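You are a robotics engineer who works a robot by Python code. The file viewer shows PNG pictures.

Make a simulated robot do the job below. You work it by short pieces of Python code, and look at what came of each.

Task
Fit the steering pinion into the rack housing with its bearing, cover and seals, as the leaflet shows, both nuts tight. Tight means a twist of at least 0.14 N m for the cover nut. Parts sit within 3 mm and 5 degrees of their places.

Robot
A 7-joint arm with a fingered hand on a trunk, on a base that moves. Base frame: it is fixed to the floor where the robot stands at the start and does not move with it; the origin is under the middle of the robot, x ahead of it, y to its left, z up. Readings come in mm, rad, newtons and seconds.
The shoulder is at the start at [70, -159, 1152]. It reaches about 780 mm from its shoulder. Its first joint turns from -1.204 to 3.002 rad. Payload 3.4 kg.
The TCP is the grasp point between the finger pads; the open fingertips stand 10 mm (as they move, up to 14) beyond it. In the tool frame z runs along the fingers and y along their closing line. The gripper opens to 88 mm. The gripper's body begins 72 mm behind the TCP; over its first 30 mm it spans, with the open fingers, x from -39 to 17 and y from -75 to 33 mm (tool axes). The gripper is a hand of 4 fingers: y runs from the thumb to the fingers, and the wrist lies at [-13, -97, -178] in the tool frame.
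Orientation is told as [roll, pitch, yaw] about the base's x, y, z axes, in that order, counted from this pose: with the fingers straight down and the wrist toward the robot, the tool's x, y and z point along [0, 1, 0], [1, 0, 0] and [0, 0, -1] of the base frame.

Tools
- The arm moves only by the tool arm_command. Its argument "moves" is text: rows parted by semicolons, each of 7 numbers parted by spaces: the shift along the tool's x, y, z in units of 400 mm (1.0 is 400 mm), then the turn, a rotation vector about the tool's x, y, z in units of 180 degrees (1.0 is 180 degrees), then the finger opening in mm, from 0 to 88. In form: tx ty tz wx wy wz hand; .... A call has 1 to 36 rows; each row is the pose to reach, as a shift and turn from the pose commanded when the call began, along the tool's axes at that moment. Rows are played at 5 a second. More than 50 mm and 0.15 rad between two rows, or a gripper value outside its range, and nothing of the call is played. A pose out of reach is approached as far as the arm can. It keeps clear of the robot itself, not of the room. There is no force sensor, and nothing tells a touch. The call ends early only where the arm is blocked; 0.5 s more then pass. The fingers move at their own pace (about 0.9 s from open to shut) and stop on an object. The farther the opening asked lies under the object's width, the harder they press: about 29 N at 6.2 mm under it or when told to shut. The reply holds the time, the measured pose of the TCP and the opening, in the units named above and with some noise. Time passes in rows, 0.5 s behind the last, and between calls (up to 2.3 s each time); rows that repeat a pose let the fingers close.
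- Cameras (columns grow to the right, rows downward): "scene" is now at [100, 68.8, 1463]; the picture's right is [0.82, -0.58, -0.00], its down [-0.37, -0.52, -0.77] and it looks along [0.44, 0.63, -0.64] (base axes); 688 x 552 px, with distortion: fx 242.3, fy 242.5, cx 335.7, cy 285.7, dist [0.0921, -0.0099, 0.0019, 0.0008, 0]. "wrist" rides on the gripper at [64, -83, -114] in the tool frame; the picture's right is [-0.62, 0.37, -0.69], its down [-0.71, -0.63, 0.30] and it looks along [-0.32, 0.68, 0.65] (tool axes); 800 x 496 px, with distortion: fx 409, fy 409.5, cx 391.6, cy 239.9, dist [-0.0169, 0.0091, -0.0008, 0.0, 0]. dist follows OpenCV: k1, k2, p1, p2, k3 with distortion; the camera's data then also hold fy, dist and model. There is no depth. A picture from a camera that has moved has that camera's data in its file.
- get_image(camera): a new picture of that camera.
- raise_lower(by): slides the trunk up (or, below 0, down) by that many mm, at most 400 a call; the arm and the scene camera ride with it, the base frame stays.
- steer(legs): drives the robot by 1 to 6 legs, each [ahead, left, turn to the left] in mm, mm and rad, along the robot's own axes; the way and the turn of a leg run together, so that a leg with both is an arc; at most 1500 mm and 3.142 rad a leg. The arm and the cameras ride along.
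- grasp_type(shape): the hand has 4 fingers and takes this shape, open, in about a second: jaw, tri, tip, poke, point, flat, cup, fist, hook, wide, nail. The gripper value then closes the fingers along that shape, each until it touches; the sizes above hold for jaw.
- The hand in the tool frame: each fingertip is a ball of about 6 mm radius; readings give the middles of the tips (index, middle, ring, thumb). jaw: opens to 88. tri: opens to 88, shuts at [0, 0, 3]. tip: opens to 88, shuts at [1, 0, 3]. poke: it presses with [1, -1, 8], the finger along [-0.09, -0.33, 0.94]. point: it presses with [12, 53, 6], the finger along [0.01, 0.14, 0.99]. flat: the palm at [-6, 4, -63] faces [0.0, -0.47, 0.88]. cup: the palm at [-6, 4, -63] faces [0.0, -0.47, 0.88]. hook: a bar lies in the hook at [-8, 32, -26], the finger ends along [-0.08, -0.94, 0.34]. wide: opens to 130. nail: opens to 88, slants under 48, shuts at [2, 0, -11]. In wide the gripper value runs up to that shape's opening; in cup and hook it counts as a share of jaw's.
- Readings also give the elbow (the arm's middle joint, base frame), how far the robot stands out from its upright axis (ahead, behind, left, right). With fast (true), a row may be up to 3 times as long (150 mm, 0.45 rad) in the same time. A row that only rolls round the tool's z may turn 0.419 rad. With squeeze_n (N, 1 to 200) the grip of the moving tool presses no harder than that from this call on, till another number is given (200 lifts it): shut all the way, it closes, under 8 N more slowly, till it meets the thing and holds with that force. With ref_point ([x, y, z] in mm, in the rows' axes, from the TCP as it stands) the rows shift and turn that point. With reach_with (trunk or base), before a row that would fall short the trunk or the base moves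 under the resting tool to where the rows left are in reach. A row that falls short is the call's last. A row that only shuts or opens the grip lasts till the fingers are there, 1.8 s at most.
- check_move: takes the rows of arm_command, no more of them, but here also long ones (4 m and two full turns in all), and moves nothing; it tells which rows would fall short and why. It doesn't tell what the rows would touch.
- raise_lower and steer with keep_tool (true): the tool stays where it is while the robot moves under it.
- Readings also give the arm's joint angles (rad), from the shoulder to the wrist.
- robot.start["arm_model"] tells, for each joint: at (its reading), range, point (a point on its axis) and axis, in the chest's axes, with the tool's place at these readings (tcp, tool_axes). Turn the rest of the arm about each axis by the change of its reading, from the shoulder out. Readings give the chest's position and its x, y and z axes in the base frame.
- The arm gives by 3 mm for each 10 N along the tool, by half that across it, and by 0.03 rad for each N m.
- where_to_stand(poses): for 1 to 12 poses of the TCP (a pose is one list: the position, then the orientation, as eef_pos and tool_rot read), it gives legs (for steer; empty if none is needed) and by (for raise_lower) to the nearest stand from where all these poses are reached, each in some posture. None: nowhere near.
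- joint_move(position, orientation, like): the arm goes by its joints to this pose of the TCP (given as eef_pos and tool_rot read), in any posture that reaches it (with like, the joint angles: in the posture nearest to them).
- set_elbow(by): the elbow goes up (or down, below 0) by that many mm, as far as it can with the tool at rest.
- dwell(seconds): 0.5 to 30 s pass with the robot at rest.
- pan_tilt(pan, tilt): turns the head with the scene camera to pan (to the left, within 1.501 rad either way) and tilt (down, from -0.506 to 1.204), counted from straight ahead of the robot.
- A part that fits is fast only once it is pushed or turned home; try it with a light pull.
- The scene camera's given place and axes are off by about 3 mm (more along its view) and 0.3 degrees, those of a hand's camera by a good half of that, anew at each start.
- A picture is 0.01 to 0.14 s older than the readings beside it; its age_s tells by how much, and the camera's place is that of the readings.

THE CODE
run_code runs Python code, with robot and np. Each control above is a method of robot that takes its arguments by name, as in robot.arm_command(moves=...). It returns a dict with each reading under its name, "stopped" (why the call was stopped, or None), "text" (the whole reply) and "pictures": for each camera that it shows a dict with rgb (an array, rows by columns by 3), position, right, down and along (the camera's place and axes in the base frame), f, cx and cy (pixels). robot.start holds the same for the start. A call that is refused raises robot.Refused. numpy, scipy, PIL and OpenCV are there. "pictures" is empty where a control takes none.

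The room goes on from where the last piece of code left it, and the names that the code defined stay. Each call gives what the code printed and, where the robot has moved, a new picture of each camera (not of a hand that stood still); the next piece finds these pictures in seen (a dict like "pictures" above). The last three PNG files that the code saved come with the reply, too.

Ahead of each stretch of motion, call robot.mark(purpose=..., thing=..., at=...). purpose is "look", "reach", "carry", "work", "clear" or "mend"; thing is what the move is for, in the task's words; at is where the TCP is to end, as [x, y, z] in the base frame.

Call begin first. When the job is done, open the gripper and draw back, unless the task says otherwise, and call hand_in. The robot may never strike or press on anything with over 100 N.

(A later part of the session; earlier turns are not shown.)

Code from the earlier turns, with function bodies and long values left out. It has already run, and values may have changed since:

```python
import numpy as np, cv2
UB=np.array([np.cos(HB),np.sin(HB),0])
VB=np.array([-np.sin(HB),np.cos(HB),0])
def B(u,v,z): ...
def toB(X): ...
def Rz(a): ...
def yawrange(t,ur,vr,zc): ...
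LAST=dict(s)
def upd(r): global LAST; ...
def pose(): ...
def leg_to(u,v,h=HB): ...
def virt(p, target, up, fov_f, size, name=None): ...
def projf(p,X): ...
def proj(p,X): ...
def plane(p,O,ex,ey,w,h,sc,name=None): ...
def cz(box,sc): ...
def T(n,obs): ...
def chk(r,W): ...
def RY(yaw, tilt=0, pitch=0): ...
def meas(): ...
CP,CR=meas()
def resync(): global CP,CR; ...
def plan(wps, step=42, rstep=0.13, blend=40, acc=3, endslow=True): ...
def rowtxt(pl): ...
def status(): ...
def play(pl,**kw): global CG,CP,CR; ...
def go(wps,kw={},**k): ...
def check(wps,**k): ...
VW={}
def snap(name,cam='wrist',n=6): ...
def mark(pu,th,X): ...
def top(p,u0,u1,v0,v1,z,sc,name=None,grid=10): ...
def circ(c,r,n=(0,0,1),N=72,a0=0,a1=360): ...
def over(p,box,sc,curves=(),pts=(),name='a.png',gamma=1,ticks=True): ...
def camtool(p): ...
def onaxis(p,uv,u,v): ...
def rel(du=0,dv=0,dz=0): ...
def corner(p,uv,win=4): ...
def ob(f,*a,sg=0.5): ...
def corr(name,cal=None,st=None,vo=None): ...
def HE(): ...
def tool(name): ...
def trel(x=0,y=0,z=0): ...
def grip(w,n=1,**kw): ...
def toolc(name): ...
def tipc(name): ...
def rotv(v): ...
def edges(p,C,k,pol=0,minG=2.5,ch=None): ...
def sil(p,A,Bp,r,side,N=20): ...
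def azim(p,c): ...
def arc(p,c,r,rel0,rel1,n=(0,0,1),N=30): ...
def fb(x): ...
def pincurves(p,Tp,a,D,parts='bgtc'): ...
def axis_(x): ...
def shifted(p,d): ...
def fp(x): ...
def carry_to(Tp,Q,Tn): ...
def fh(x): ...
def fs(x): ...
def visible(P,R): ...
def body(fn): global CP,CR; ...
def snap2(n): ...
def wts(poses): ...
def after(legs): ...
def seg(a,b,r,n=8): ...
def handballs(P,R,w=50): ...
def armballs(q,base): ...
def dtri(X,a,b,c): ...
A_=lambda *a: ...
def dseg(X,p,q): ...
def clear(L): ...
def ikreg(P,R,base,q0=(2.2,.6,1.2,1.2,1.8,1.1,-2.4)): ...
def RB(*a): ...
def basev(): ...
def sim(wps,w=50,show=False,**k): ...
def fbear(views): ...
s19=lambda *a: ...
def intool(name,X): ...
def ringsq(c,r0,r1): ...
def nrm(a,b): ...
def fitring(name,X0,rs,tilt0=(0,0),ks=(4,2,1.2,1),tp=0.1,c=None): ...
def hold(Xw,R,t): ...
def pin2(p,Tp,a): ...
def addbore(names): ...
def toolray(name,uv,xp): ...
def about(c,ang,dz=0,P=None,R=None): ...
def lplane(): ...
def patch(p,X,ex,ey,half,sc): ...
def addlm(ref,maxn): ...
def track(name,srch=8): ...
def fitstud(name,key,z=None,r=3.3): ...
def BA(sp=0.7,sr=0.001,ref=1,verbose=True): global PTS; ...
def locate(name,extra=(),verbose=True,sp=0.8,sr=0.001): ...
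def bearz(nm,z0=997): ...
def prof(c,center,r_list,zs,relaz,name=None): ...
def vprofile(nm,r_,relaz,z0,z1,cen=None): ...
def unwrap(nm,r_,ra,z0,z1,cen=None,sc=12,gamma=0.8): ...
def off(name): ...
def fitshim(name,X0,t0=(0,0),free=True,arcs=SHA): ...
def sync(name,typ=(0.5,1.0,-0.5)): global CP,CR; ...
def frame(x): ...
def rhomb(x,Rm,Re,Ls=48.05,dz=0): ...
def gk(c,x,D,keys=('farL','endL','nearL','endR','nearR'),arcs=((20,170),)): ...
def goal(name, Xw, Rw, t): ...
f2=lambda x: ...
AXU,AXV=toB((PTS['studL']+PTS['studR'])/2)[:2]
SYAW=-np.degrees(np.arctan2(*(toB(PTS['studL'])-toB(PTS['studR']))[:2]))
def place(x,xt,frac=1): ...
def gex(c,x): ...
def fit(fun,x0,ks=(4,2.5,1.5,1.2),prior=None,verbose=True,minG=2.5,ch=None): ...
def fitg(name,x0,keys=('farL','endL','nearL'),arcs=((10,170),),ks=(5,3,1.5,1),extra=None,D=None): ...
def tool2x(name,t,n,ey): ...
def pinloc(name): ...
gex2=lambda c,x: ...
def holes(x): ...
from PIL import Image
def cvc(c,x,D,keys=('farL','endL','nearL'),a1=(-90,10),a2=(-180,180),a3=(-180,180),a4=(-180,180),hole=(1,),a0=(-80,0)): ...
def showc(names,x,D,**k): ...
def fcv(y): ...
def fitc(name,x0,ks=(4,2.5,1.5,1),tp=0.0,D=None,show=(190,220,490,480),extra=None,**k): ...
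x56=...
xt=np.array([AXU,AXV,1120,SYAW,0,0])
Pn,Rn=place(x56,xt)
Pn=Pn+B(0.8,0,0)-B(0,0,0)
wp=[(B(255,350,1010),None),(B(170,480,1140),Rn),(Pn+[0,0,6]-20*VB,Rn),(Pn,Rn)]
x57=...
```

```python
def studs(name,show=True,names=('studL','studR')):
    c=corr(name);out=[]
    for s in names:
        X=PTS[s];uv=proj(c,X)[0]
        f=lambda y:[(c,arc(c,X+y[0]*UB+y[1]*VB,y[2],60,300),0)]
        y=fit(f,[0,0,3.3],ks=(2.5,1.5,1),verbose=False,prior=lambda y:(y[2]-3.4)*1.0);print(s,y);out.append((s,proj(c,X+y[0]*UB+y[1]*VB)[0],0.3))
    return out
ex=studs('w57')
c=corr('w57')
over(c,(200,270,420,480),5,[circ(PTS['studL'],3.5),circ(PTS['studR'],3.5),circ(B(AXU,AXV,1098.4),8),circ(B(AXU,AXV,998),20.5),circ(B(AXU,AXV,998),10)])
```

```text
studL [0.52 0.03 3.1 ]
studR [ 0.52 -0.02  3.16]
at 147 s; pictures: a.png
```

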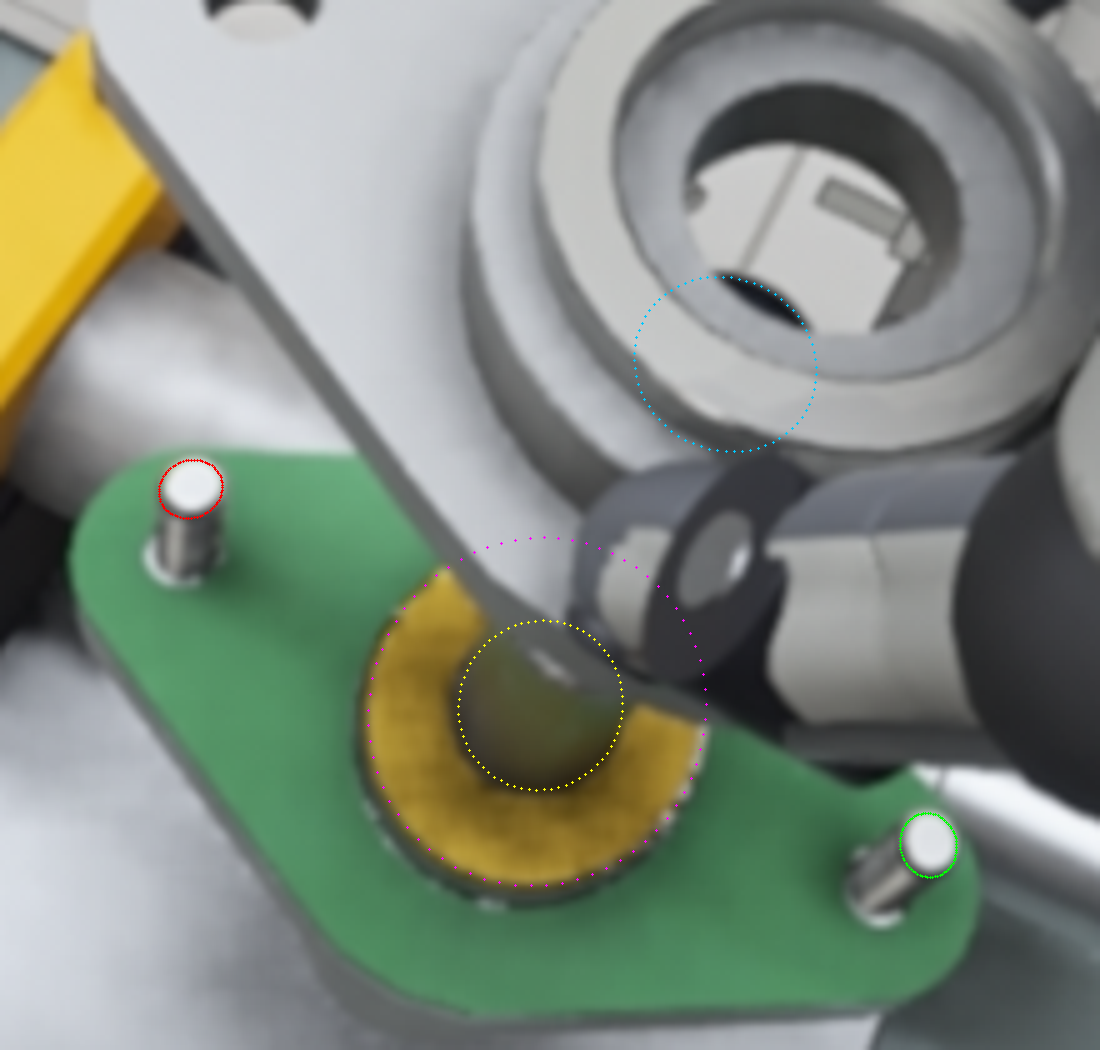

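```python
locate('w57',ex)
x57=fitc('w57',x57,tp=0.1,show=None,a0=(-75,-30),a1=(-100,-30))
TC=([-4.3,1.19,10.49],[0.52,0.021,-0.854],[0.854,-0.004,0.52])
Pn,Rn=place(x57,[AXU,AXV,1106,SYAW,0,0]);print(toB(Pn)-toB(CP))
go([(Pn,Rn),(Pn-[0,0,18],Rn),(Pn-[0,0,60],Rn)],step=[7,9,16],blend=3)
print(LAST['fingertips'])
snap2('58');locate('w58');print('off',toB(toolc('w58')[0])-toB(CP))
x58=fitc('w58',tool2x('w58',*TC),tp=0.1,show=(160,120,500,460),a0=(-75,-30),a1=(-100,-30),a4=(-120,60),a3=(-130,10),a2=(-140,-10))
```

```text
locate w57 42 rms 0.91 [-0.8784, 0.9152, -0.8558, -0.0013, 0.0012, -0.0007]
fit [117.63, 607.36, 1118.16, -3.86, 3.11, 4.97] n [(20, 25), (20, 25), (24, 25), (23, 36), (26, 30), (28, 30), (29, 50), (45, 50), (26, 40)] med 0.21 sd [0.13, 0.04, 0.18, 0.11, 0.33, 0.19]
in tool [-4.29  1.16 10.43] n [0.52, 0.02, -0.854] ey [0.854, -0.004, 0.52]
[  0.88   0.72 -12.28]
t 149.5 tcp [ 119.75  606.92 1056.9 ] meas-cmd [ 1.83  0.51 -1.12] rot [0.0053, -0.0032, -0.0022] w 39.9 q [2.492, 0.23, 0.944, 2.197, 1.082, 0.67, -0.574] chest z 1157.0
[[-1.4, 29.1, 3.1], [-6.9, -2.0, -48.8], [-21.6, -3.7, -54.9], [-1.5, -26.9, 2.2]]
locate w58 36 rms 0.69 [-0.3142, 0.7872, 0.0343, -0.0015, -0.0, 0.0009]
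off [ 0.96  0.97 -0.88]
fit [120.92, 609.4, 1044.88, 0.12, -1.05, -1.2] n [(15, 25), (23, 25), (25, 25), (35, 36), (28, 30), (27, 30), (11, 50), (49, 50), (27, 40)] med 0.18 sd [0.21, 0.1, 0.35, 0.13, 0.23, 0.31]
in tool [-4.7   1.75 11.56] n [0.514, 0.012, -0.858] ey [0.858, -0.014, 0.514]
at 149 s; pictures: scene, wrist, a.png
```

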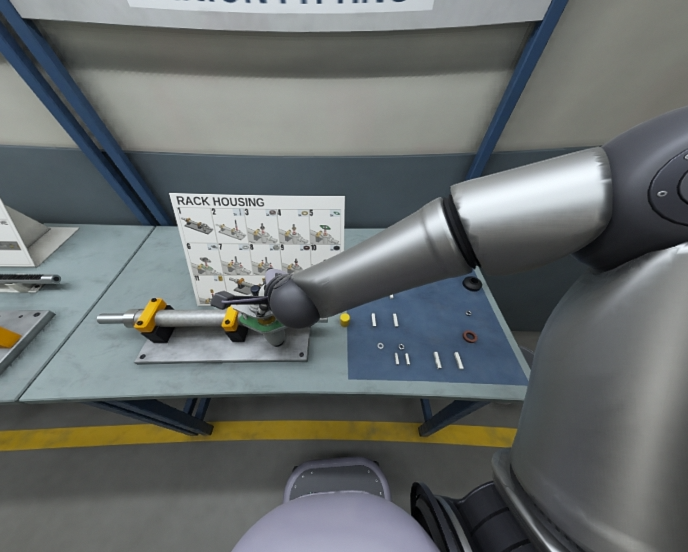

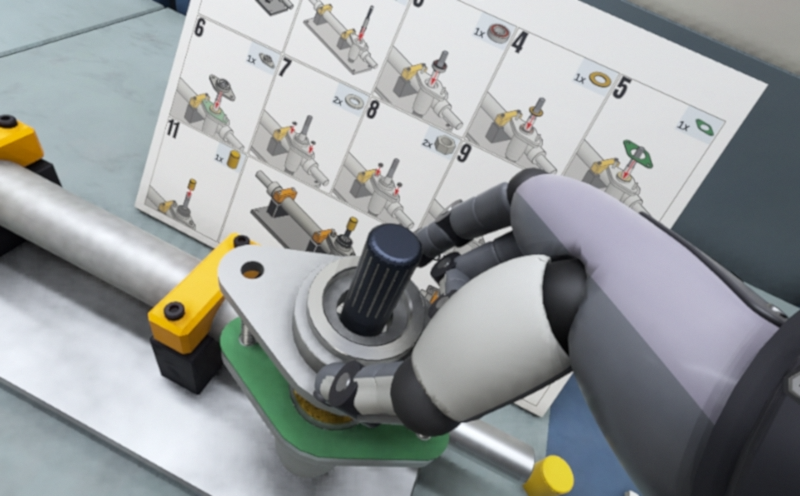

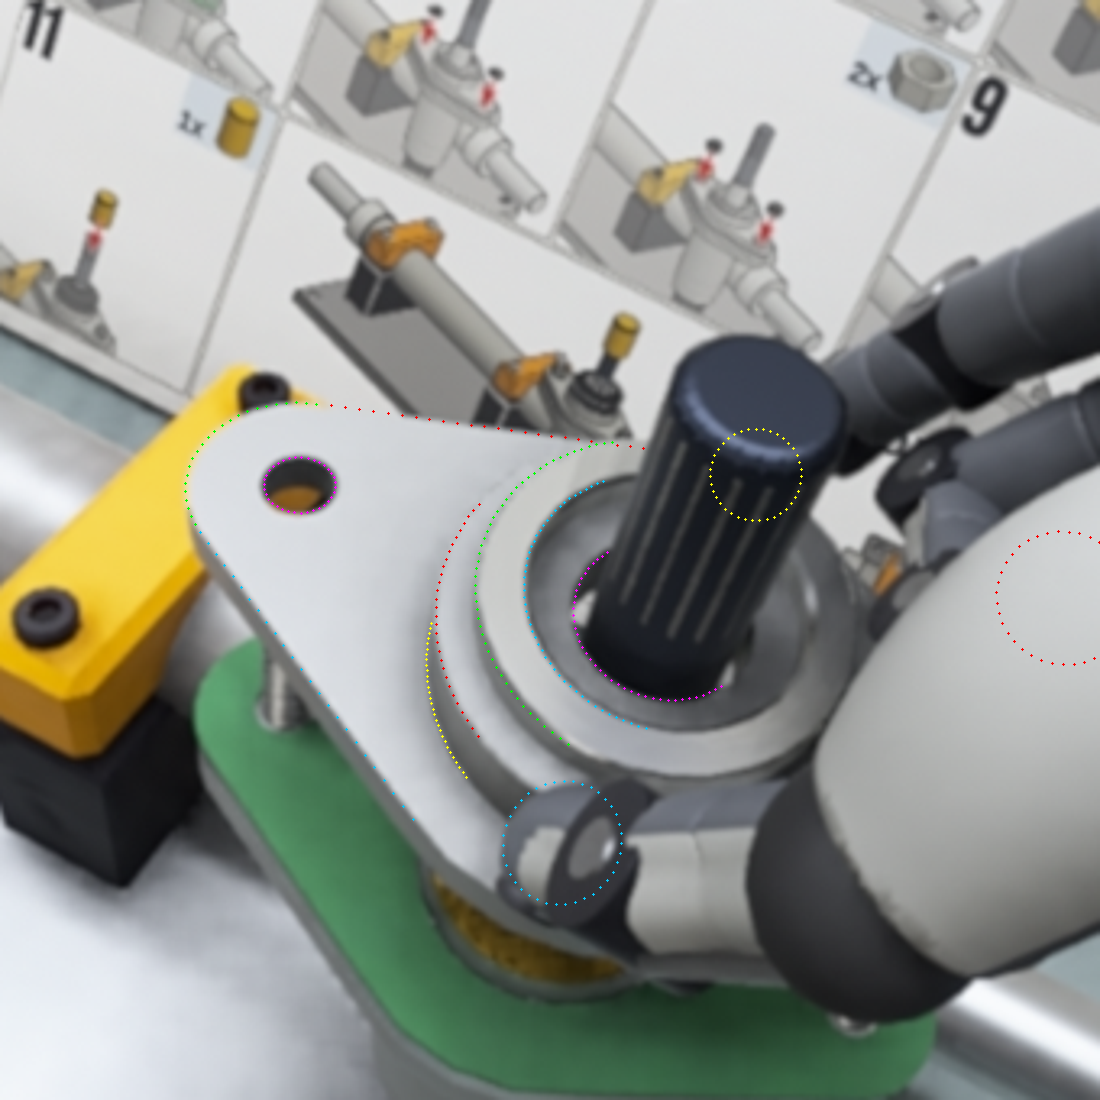

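```python
def shaft(name,z0=1098.4,zlo=1062,show=None):
    # fits the shaft's place (u,v,top z) in this view
    c=corr(name)
    def f(y):
        T=B(*y[:3]);L=B(y[0],y[1],zlo)
        return [(c,sil(c,L,T-[0,0,3],8.75,1),0),(c,sil(c,L,T-[0,0,3],8.75,-1),0),(c,arc(c,T-[0,0,y[3]],y[4],110,250),0)]
    y=fit(f,[AXU,AXV,z0,0.3,8.0],ks=(4,2,1.2,1),prior=lambda y:[(y[2]-z0)*2,(y[3]-0.3)*5,(y[4]-8.0)*0.5])
    if show: over(c,show,5,[q[1] for q in f(y)],name='b.png')
    return y
y=shaft('w58',show=(300,200,460,360))
print(tool2x('w58',*TC))
print(toB(toolc('w58')[0]))
```

```text
fit [119.69, 608.65, 1096.86, 0.3, 8.48] n [(17, 20), (16, 20), (29, 30)] med 0.19 sd [0.32, 0.04, 0.39, 0.08, 0.16]
[ 120.34  609.19 1045.99   -0.44   -0.15   -0.48]
[ 118.88  607.37 1057.15]
at 149 s; pictures: b.png
```

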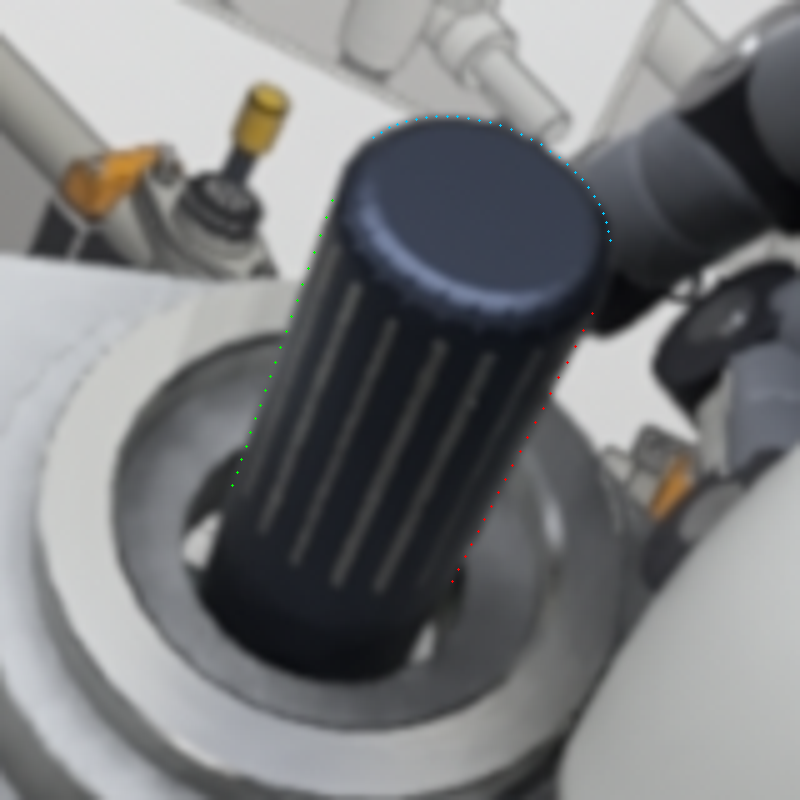

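```python
P1=rel(-1.3,-0.5,-6);P2=P1-[0,0,17]
go([(P1,),(P2,)],step=6,blend=2)
print(LAST['fingertips'])
snap2('59');locate('w59');print('off',toB(toolc('w59')[0])-toB(CP))
KC=dict(a0=(-75,-30),a1=(-100,-30),a4=(-110,40),a3=(-125,10),a2=(-140,-10))
print(tool2x('w59',*TC))
x59=fitc('w59',tool2x('w59',*TC),tp=0.1,show=(160,120,500,460),**KC);holes(x59)
y=shaft('w59',zlo=1045)
```

```text
t 151.0 tcp [ 118.6   607.56 1035.9 ] meas-cmd [1.98 1.65 0.88] rot [0.0053, -0.0032, -0.0022] w 39.9 q [2.428, 0.216, 0.93, 2.21, 0.967, 0.705, -0.492] chest z 1157.0
[[-1.4, 29.1, 3.1], [-6.9, -2.0, -48.8], [-21.6, -3.7, -54.9], [-1.5, -26.9, 2.2]]
locate w59 31 rms 0.31 [-0.887, 0.1992, 0.2008, -0.0005, -0.0004, -0.0013]
off [1.49 0.94 0.23]
[ 119.56  608.66 1024.09   -0.47   -0.03   -0.46]
fit [120.63, 609.11, 1021.97, 0.36, -0.92, -1.9] n [(19, 25), (25, 25), (25, 25), (33, 36), (28, 30), (24, 30), (7, 50), (50, 50), (28, 40)] med 0.23 sd [0.22, 0.11, 0.38, 0.14, 0.27, 0.36]
in tool [-5.03  2.21 12.56] n [0.508, 0.012, -0.862] ey [0.862, -0.018, 0.507]
L [ 1.29  0.3  10.78] R [2.47 0.44 8.78]
fit [120.27, 608.87, 1097.74, 0.31, 7.72] n [(11, 20), (17, 20), (30, 30)] med 0.12 sd [0.33, 0.05, 0.29, 0.08, 0.15]
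at 151 s; pictures: scene, wrist, a.png
```

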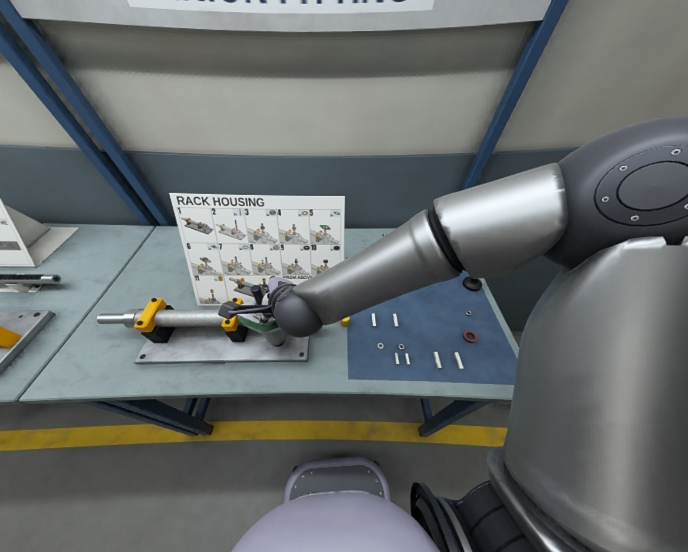

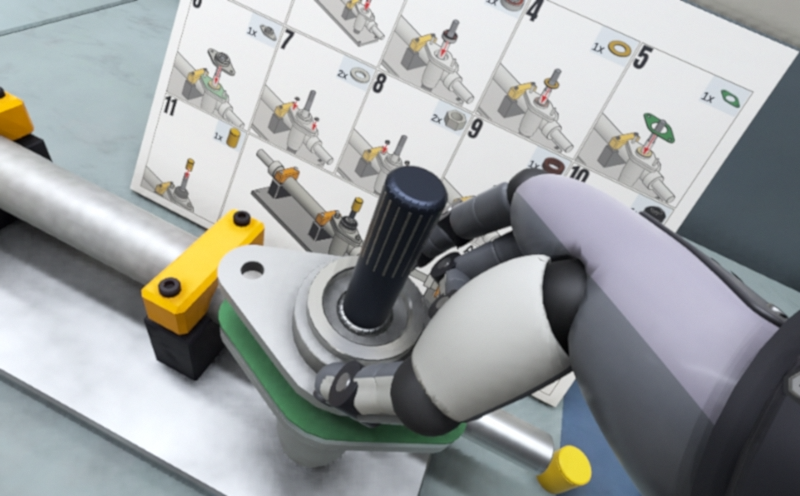

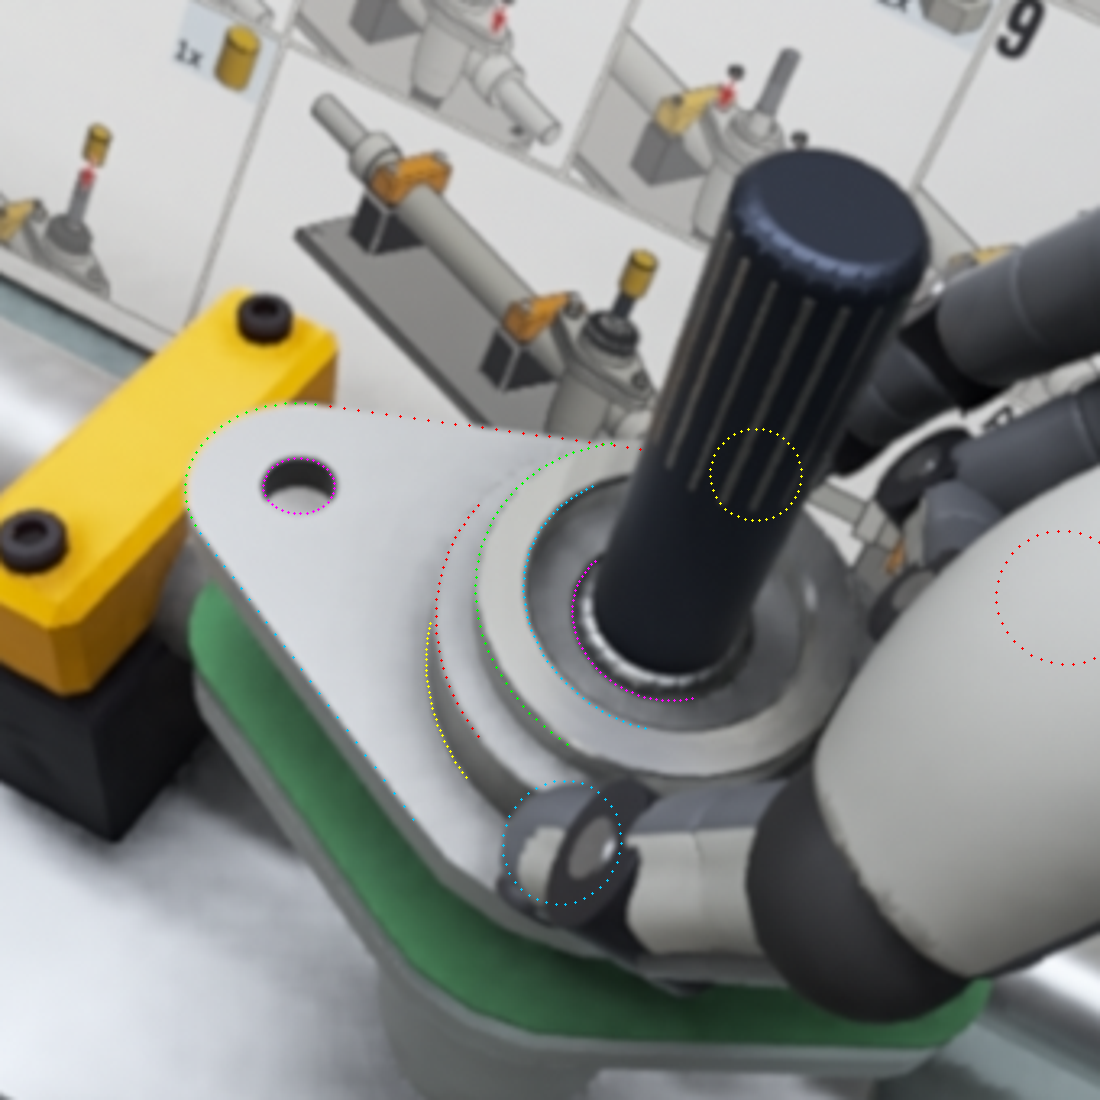

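```python
P2=rel(-0.4,0,-13)
go([(P2,)],step=4)
print(LAST['fingertips'])
snap2('60');locate('w60');print('off',toB(toolc('w60')[0])-toB(CP))
print(tool2x('w60',*TC))
x60=fitc('w60',tool2x('w60',*TC),tp=0.1,show=(160,120,500,460),**KC);holes(x60)
```

```text
t 152.7 tcp [ 117.13  607.04 1021.3 ] meas-cmd [ 0.9   1.14 -0.72] rot [0.0053, -0.0032, -0.0022] w 39.9 q [2.382, 0.204, 0.923, 2.215, 0.901, 0.731, -0.447] chest z 1157.0
[[-1.4, 29.1, 3.1], [-6.9, -2.0, -48.8], [-21.6, -3.7, -54.9], [-1.5, -26.9, 2.2]]
locate w60 26 rms 0.29 [-0.1011, -0.2605, -0.4159, -0.0002, 0.0005, -0.0011]
off [ 1.26  1.18 -0.83]
[ 118.91  608.91 1010.03   -0.46    0.11   -0.47]
fit [120.4, 609.64, 1007.2, 0.67, -0.78, -2.56] n [(17, 25), (25, 25), (25, 25), (17, 36), (29, 30), (23, 30), (6, 50), (50, 50), (30, 40)] med 0.23 sd [0.21, 0.11, 0.36, 0.14, 0.28, 0.37]
in tool [-5.16  2.61 13.32] n [0.502, 0.012, -0.865] ey [0.865, -0.023, 0.502]
L [ 0.81  0.82 -3.68] R [ 2.49  0.98 -6.31]
at 153 s; pictures: scene, wrist, a.png
```

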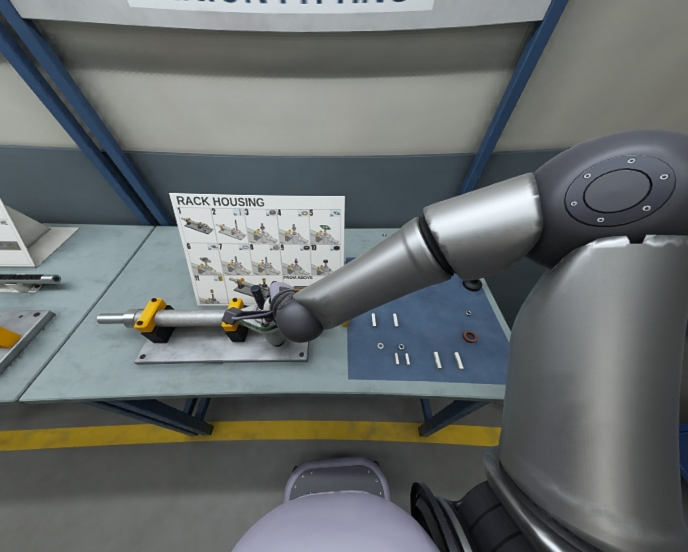

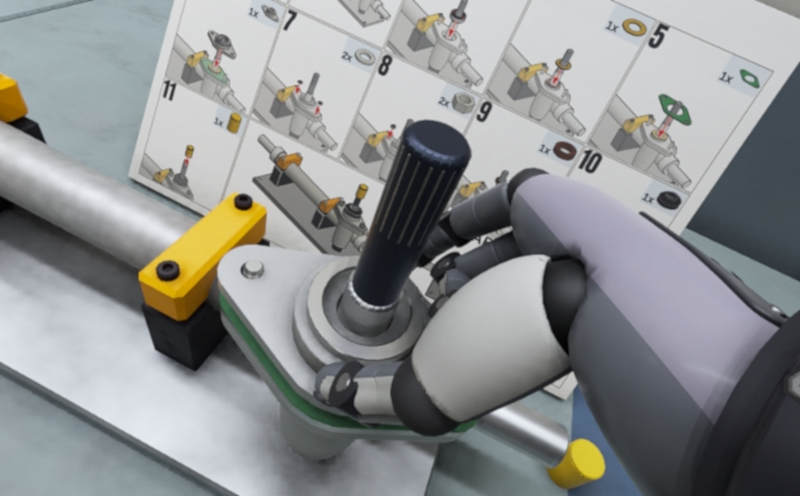

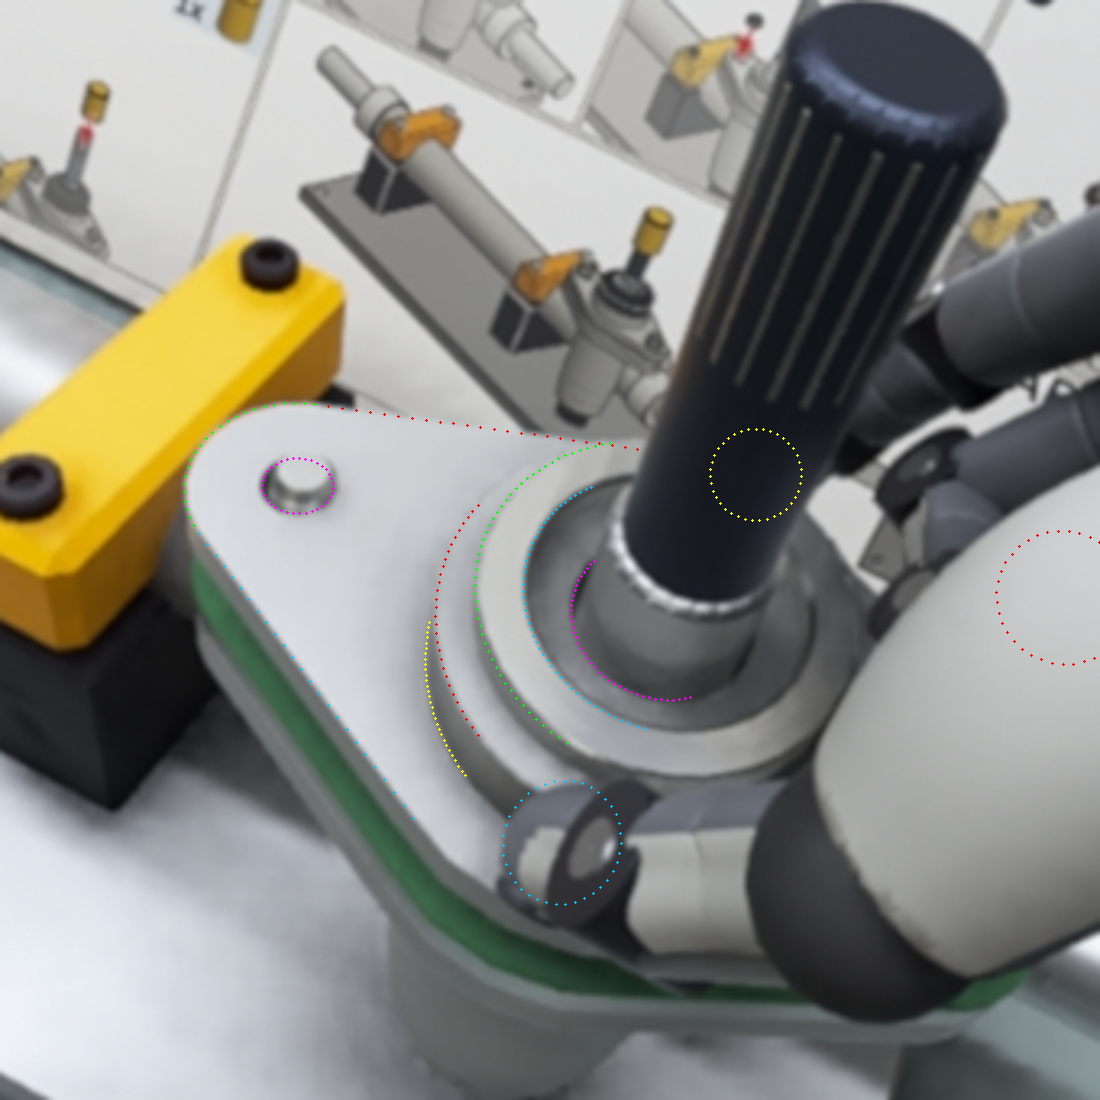

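```python
P2=rel(0,0,-15.5)
mark('work','cover',P2)
go([(P2,)],step=4)
print(LAST['fingertips'])
snap2('61');locate('w61');print('off',toB(toolc('w61')[0])-toB(CP))
print(tool2x('w61',*TC))
x61=fitc('w61',tool2x('w61',*TC),tp=0.1,show=(160,120,500,460),hole=(),**KC);holes(x61)
```

```text
STOPPED: stopped in row 6: the arm was blocked; the commanded pose is now the measured one
t: 154.6
eef_pos: [419.4, 667.7, 1020.1]
tool_rot: [0.555, -0.037, 0.335]
gripper_width: 15.9
shape: tip
fingertips: [[1.9, 3.7, -1.1], [-6.9, -2.0, -48.8], [-21.6, -3.7, -54.9], [-2.3, 5.4, -4.9]]
joint angles: [2.381, 0.213, 0.911, 2.217, 0.873, 0.742, -0.436]
elbow: [415.5, 319.7, 1346.2]
joints allow a turn about the tool's z of: [5.411, -4.363]
trunk travel left (down, up): [-780.0, 60.0]
robot x, y, heading: [76.7, 386.2, 0.414]
stands out: [457.0, 258.0, 261.0, 272.0]
chest position: [84.4, 382.6, 1155.8]
chest axes: [[0.915, 0.4033, -0.0026], [-0.4033, 0.9151, 0.0026], [0.0034, -0.0014, 1.0]]
head pan, tilt: [-0.049, 0.901]
stopped in row 6: the arm was blocked; the commanded pose is now the measured one
t 154.6 tcp [ 125.27  600.27 1020.1 ] meas-cmd [ 9.05 -5.64 13.58] rot [0.0147, -0.0179, -0.0111] w 15.9 q [2.381, 0.213, 0.911, 2.217, 0.873, 0.742, -0.436] chest z 1155.8
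[[1.9, 3.7, -1.1], [-6.9, -2.0, -48.8], [-21.6, -3.7, -54.9], [-2.3, 5.4, -4.9]]
locate w61 28 rms 0.45 [-0.8105, 0.8001, -0.3249, -0.0006, -0.0009, 0.0001]
off [10.69 -4.6  14.3 ]
[ 128.58  603.18 1009.7    -1.14   -1.82   -1.14]
fit [125.6, 601.81, 1014.08, -1.82, 3.86, 2.06] n [(5, 25), (7, 25), (7, 25), (10, 30), (10, 30), (12, 50), (8, 50), (4, 40)] med 0.33 sd [0.43, 0.2, 0.68, 0.27, 0.62, 0.57]
in tool [-3.15 -1.59  5.92] n [0.547, 0.077, -0.834] ey [0.836, 0.006, 0.549]
L [ 8.07 -7.03  0.93] R [ 5.64 -6.84  2.85]
at 160 s; pictures: scene, wrist, a.png
```

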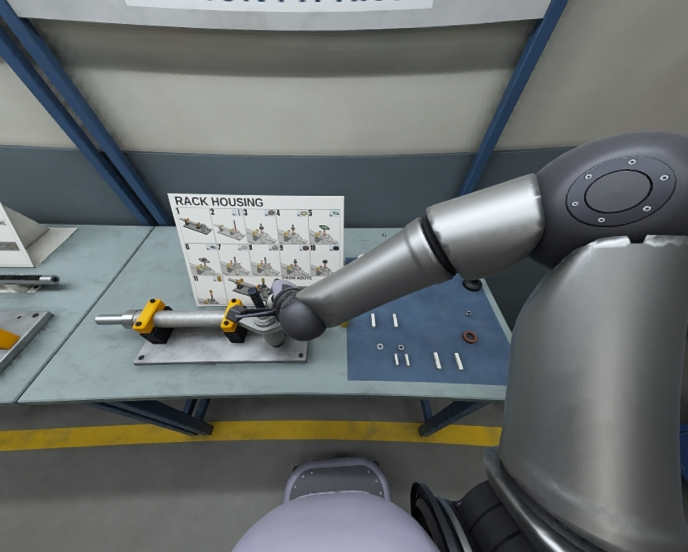

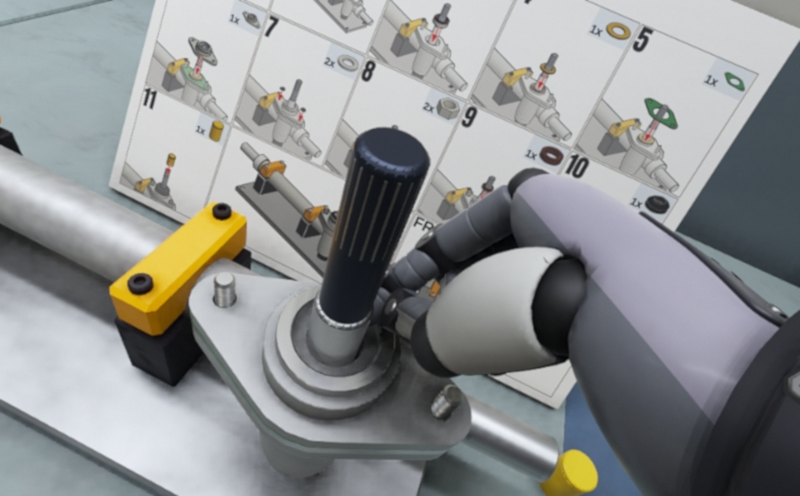

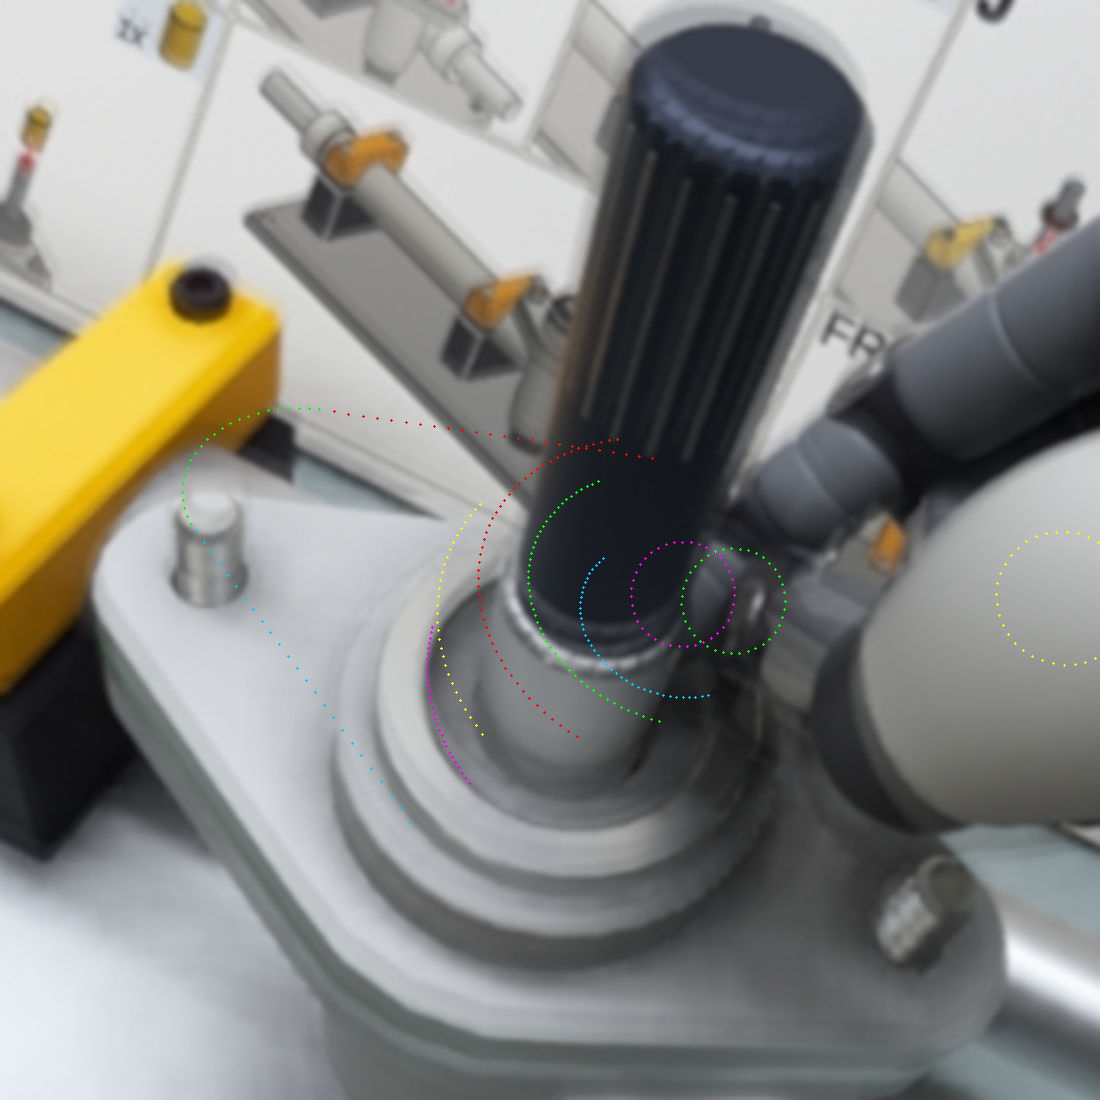

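```python
snap2('62');print(VW['w62']['rd'])
locate('w62');P,R=toolc('w62');print('tool',toB(P))
for t in VW['w62']['rd']['fingertips']: print(toB(P+R@t)-[AXU,AXV,0])
print('shaft top in tool',R.T@(B(AXU,AXV,1098.4)-P),'journal',R.T@(B(AXU,AXV,1020)-P),'studR',R.T@(PTS['studR']-P))
x62=fitc('w62',[AXU,AXV,998.3,SYAW,0,0],tp=0.1,show=(160,100,540,490),hole=(),keys=('farL','endL','nearL','near','nearR'),a0=(-75,60),a1=(-100,50),a4=None,a3=(-125,50),a2=(-140,50))
```

```text
{'stopped': 'stopped in row 6: the arm was blocked; the commanded pose is now the measured one', 'text': "t: 154.6\neef_pos: [419.4, 667.7, 1020.1]\ntool_rot: [0.555, -0.037, 0.335]\ngripper_width: 15.9\nshape: tip\nfingertips: [[1.9, 3.7, -1.1], [-6.9, -2.0, -48.8], [-21.6, -3.7, -54.9], [-2.3, 5.4, -4.9]]\njoint angles: [2.381, 0.213, 0.911, 2.217, 0.873, 0.742, -0.436]\nelbow: [415.5, 319.7, 1346.2]\njoints allow a turn about the tool's z of: [5.411, -4.363]\ntrunk travel left (down, up): [-780.0, 60.0]\nrobot x, y, heading: [76.7, 386.2, 0.414]\nstands out: [457.0, 258.0, 261.0, 272.0]\nchest position: [84.4, 382.6, 1155.8]\nchest axes: [[0.915, 0.4033, -0.0026], [-0.4033, 0.9151, 0.0026], [0.0034, -0.0014, 1.0]]\nhead pan, tilt: [-0.049, 0.901]\nstopped in row 6: the arm was blocked; the commanded pose is now the measured one", 't': 154.6, 'eef_pos': [419.4, 667.7, 1020.1], 'tool_rot': [0.555, -0.037, 0.335], 'gripper_width': 15.9, 'shape': 'tip', 'fingertips': [[1.9, 3.7, -1.1], [-6.9, -2.0, -48.8], [-21.6, -3.7, -54.9], [-2.3, 5.4, -4.9]], 'joint angles': [2.381, 0.213, 0.911, 2.217, 0.873, 0.742, -0.436], 'elbow': [415.5, 319.7, 1346.2], "joints allow a turn about the tool's z of": [5.411, -4.363], 'trunk travel left (down, up)': [-780.0, 60.0], 'robot x, y, heading': [76.7, 386.2, 0.414], 'stands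 out': [457.0, 258.0, 261.0, 272.0], 'chest position': [84.4, 382.6, 1155.8], 'chest axes': [[0.915, 0.4033, -0.0026], [-0.4033, 0.9151, 0.0026], [0.0034, -0.0014, 1.0]], 'head pan, tilt': [-0.049, 0.901], 'stopped in row 6': 'the arm was blocked; the commanded pose is now the measured one'}
locate w62 28 rms 0.38 [-0.8275, 0.4145, -0.2267, -0.0004, -0.0008, -0.0001]
tool [ 127.2   601.47 1021.  ]
[  12.1    -6.33 1023.09]
[   4.21  -38.89 1058.62]
[   2.24  -54.54 1055.94]
[  13.63  -11.94 1024.15]
shaft top in tool [ 47.15  -5.59 -62.13] journal [ 5.64 -8.66  4.31] studR [-39.26  -8.07 -14.61]
fit [118.81, 608.94, 998.37, -0.7, 0.62, -0.56] n [(17, 25), (24, 25), (25, 25), (15, 15), (21, 25), (19, 30), (27, 30), (15, 50), (50, 50)] med 0.18 sd [0.08, 0.07, 0.25, 0.06, 0.22, 0.26]
in tool [-5.65 -9.45 22.74] n [0.525, 0.045, -0.85] ey [0.851, -0.012, 0.525]
at 167 s; pictures: a.png
```

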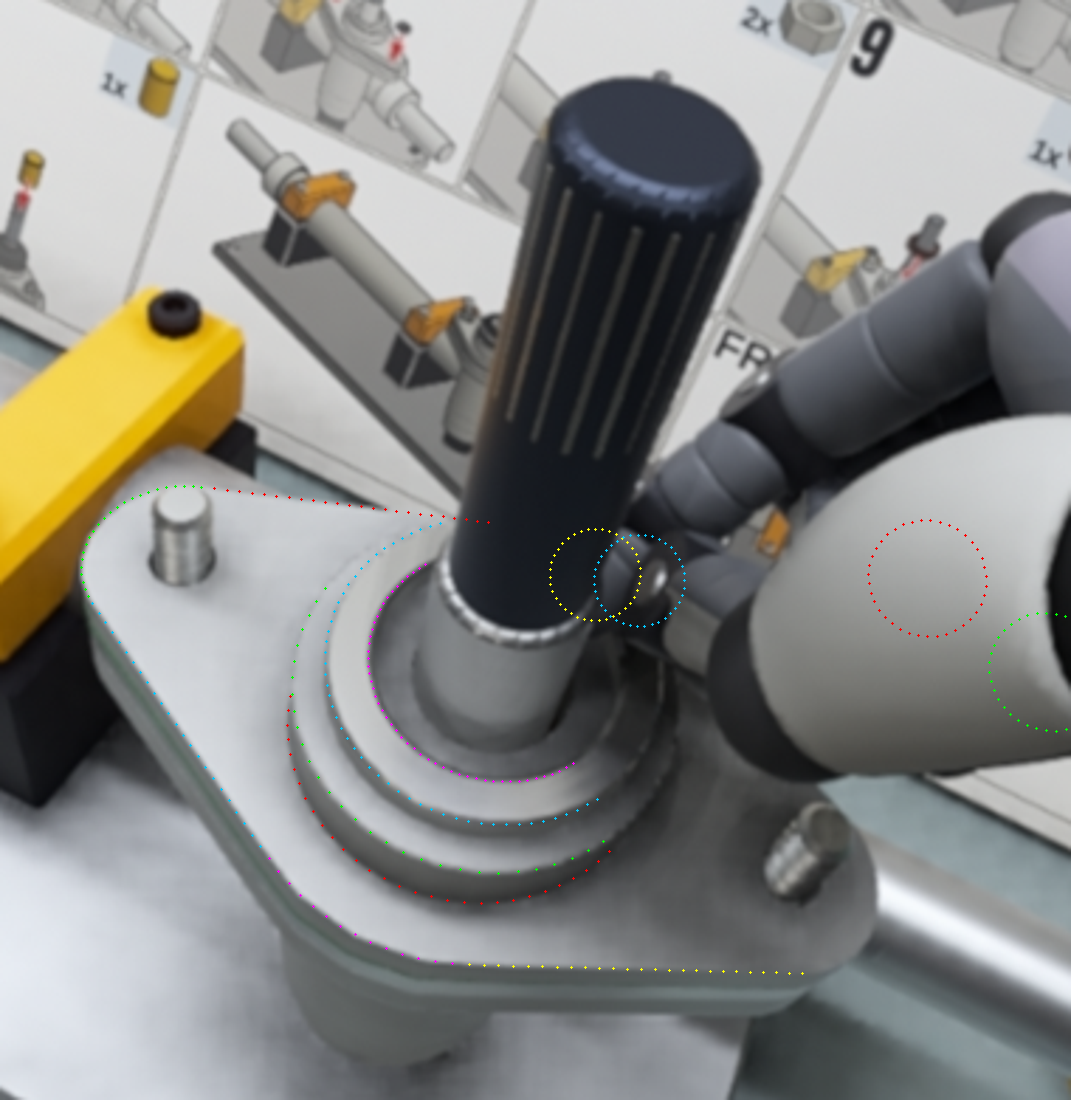

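```python
P,R=meas();CP=P.copy();CR=R.copy();CG=0
P1=rel(3,-12,7);P2=rel(6,-45,45)
mark('clear','cover',P2)
go([(P1,None,0),(P2,None,30)],step=[8,20],blend=5,kw=dict(squeeze_n=5))
print(LAST['fingertips'])
snap2('63');locate('w63');print('off',toB(toolc('w63')[0])-toB(CP))
x63=fitc('w63',x62,tp=0.1,show=(100,100,480,490),hole=(),keys=('farL','endL','nearL','near','nearR'),a0=(-75,60),a1=(-100,50),a4=None,a3=(-125,50),a2=(-140,50))
y=shaft('w63',zlo=1045)
```

```text
t 169.0 tcp [ 124.57  560.61 1064.7 ] meas-cmd [-6.7   5.35 -0.4 ] rot [0.0006, 0.0044, 0.0071] w 29.8 q [2.574, 0.374, 0.834, 2.295, 1.025, 0.602, -0.609] chest z 1157.8
[[-0.3, 21.3, 3.1], [-6.5, -3.3, -39.6], [-21.1, -5.6, -46.0], [-0.1, -21.8, 2.0]]
locate w63 39 rms 0.2 [-0.0102, -0.1215, -0.2219, -0.0003, -0.0, -0.0003]
off [-5.6   5.4  -0.23]
fit [118.74, 609.12, 998.31, -0.79, 0.54, -0.52] n [(12, 25), (25, 25), (23, 25), (15, 15), (25, 25), (27, 30), (30, 30), (10, 50), (49, 50)] med 0.16 sd [0.09, 0.12, 0.31, 0.06, 0.24, 0.26]
in tool [ 6.03 -9.81 81.81] n [0.524, 0.04, -0.851] ey [0.852, 0.002, 0.524]
fit [118.48, 608.99, 1098.34, 0.31, 7.9] n [(15, 20), (13, 20), (27, 30)] med 0.13 sd [0.21, 0.14, 0.21, 0.08, 0.17]
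at 169 s; pictures: scene, wrist, a.png
```

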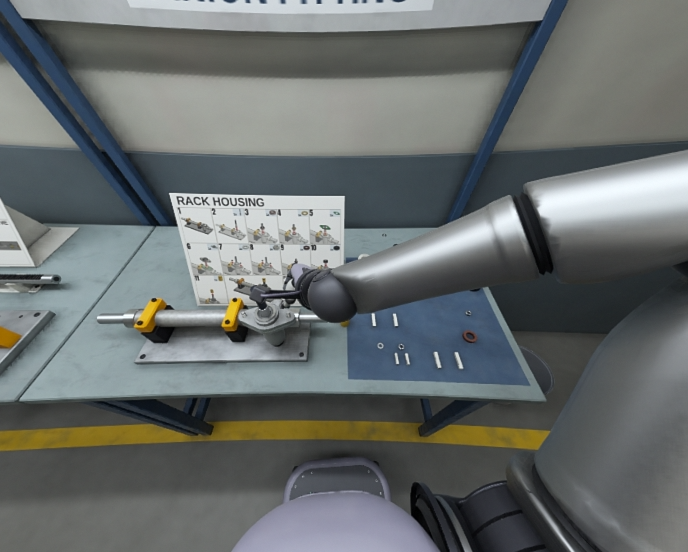

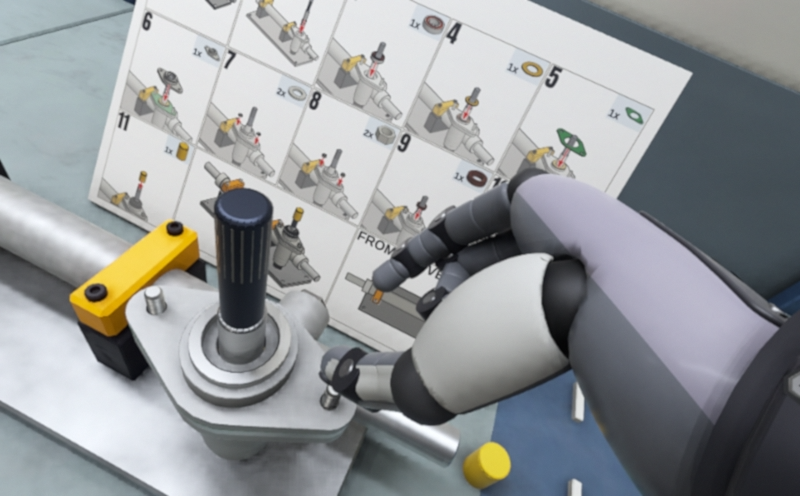

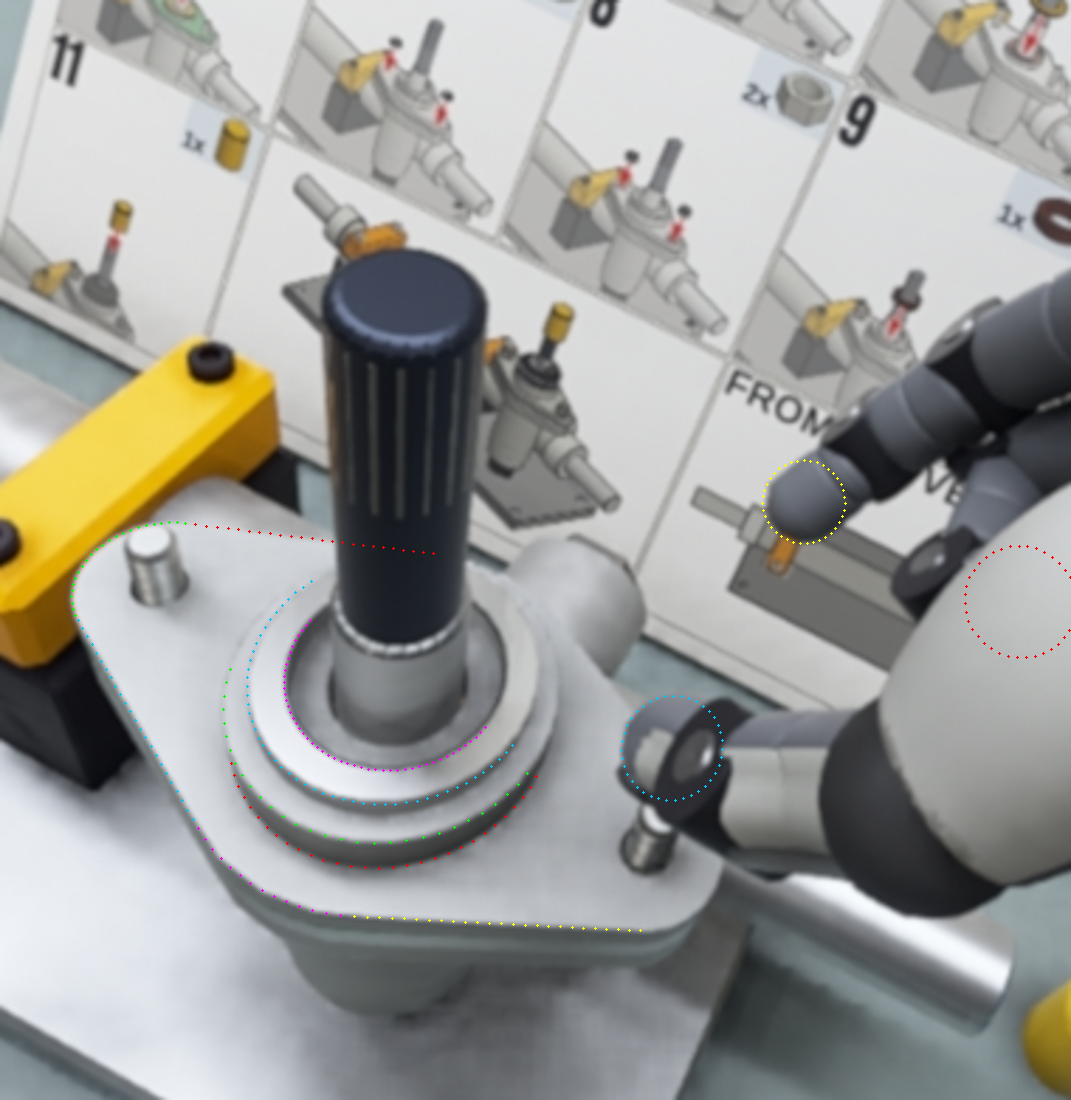

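```python
P,R=toolc('w63');Pm,Rm_=meas()
CP=(P+Pm)/2-(1.0*UB+1.1*VB+np.array([0,0,-0.5]));CR=rotv(-np.array([0.004,-0.004,0.001]))@Rm_
status()
def views_of(X,maxd=330):
    rows=[]
    for k in VW:
        if k[0]!='w':continue
        c=corr(k);d=X-c['position']
        if d@c['along']>0 and np.linalg.norm(d)<maxd:
            uv=proj(c,X)[0]
            if 15<uv[0]<785 and 15<uv[1]<481: rows.append((k,round(np.linalg.norm(d))))
    return sorted(rows,key=lambda r:r[1])
def crop(k,X,rad=18,S=400,curves=()):
    c=corr(k);uv=proj(c,X)[0];d=np.linalg.norm(X-c['position']);h=max(6,int(c['f']*rad/d))
    box=(int(uv[0]-h),int(uv[1]-h),int(uv[0]+h),int(uv[1]+h))
    im=cv2.resize(over(c,box,S/(2*h),curves,name=None),(S,S));cv2.putText(im,k,(5,20),0,0.7,(255,255,0),2);return im
def grid(ims,n=4,name='a.png'):
    ims=list(ims)
    while len(ims)%n: ims.append(ims[0]*0)
    Image.fromarray(np.vstack([np.hstack(ims[i:i+n]) for i in range(0,len(ims),n)])).save(name)
W1=B(112.1,342.9,862.5);N1=B(108,290,865);N2=B(212.3,89.3,865);W2=B(552.2,279.9,862)
ims=[]
for X in (W1,N1,N2,W2):
    v=views_of(X,520);print(v[:8]);v=(v+v+v+v)[:4]
    ims+=[crop(k,X,S=300) for k,_ in v]
grid(ims)
```

```text
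t 169.0 tcp [ 124.57  560.61 1064.7 ] meas-cmd [ 0.45  1.07 -0.59] rot [0.004, -0.004, 0.001] w 29.8 q [2.574, 0.374, 0.834, 2.295, 1.025, 0.602, -0.609] chest z 1157.8
[('w25', 413), ('w26', 416), ('w29', 417), ('w28', 418), ('w27', 424), ('w39', 430), ('w24', 444), ('w30', 453)]
[('w25', 452), ('w26', 455), ('w29', 456), ('w28', 457), ('w27', 463), ('w39', 469), ('w24', 480), ('w30', 486)]
[]
[('w31', 285), ('w54', 385), ('w55', 386), ('w53', 397), ('w9', 399), ('w56', 401), ('w5', 402), ('w6', 402)]
at 169 s; pictures: a.png
```

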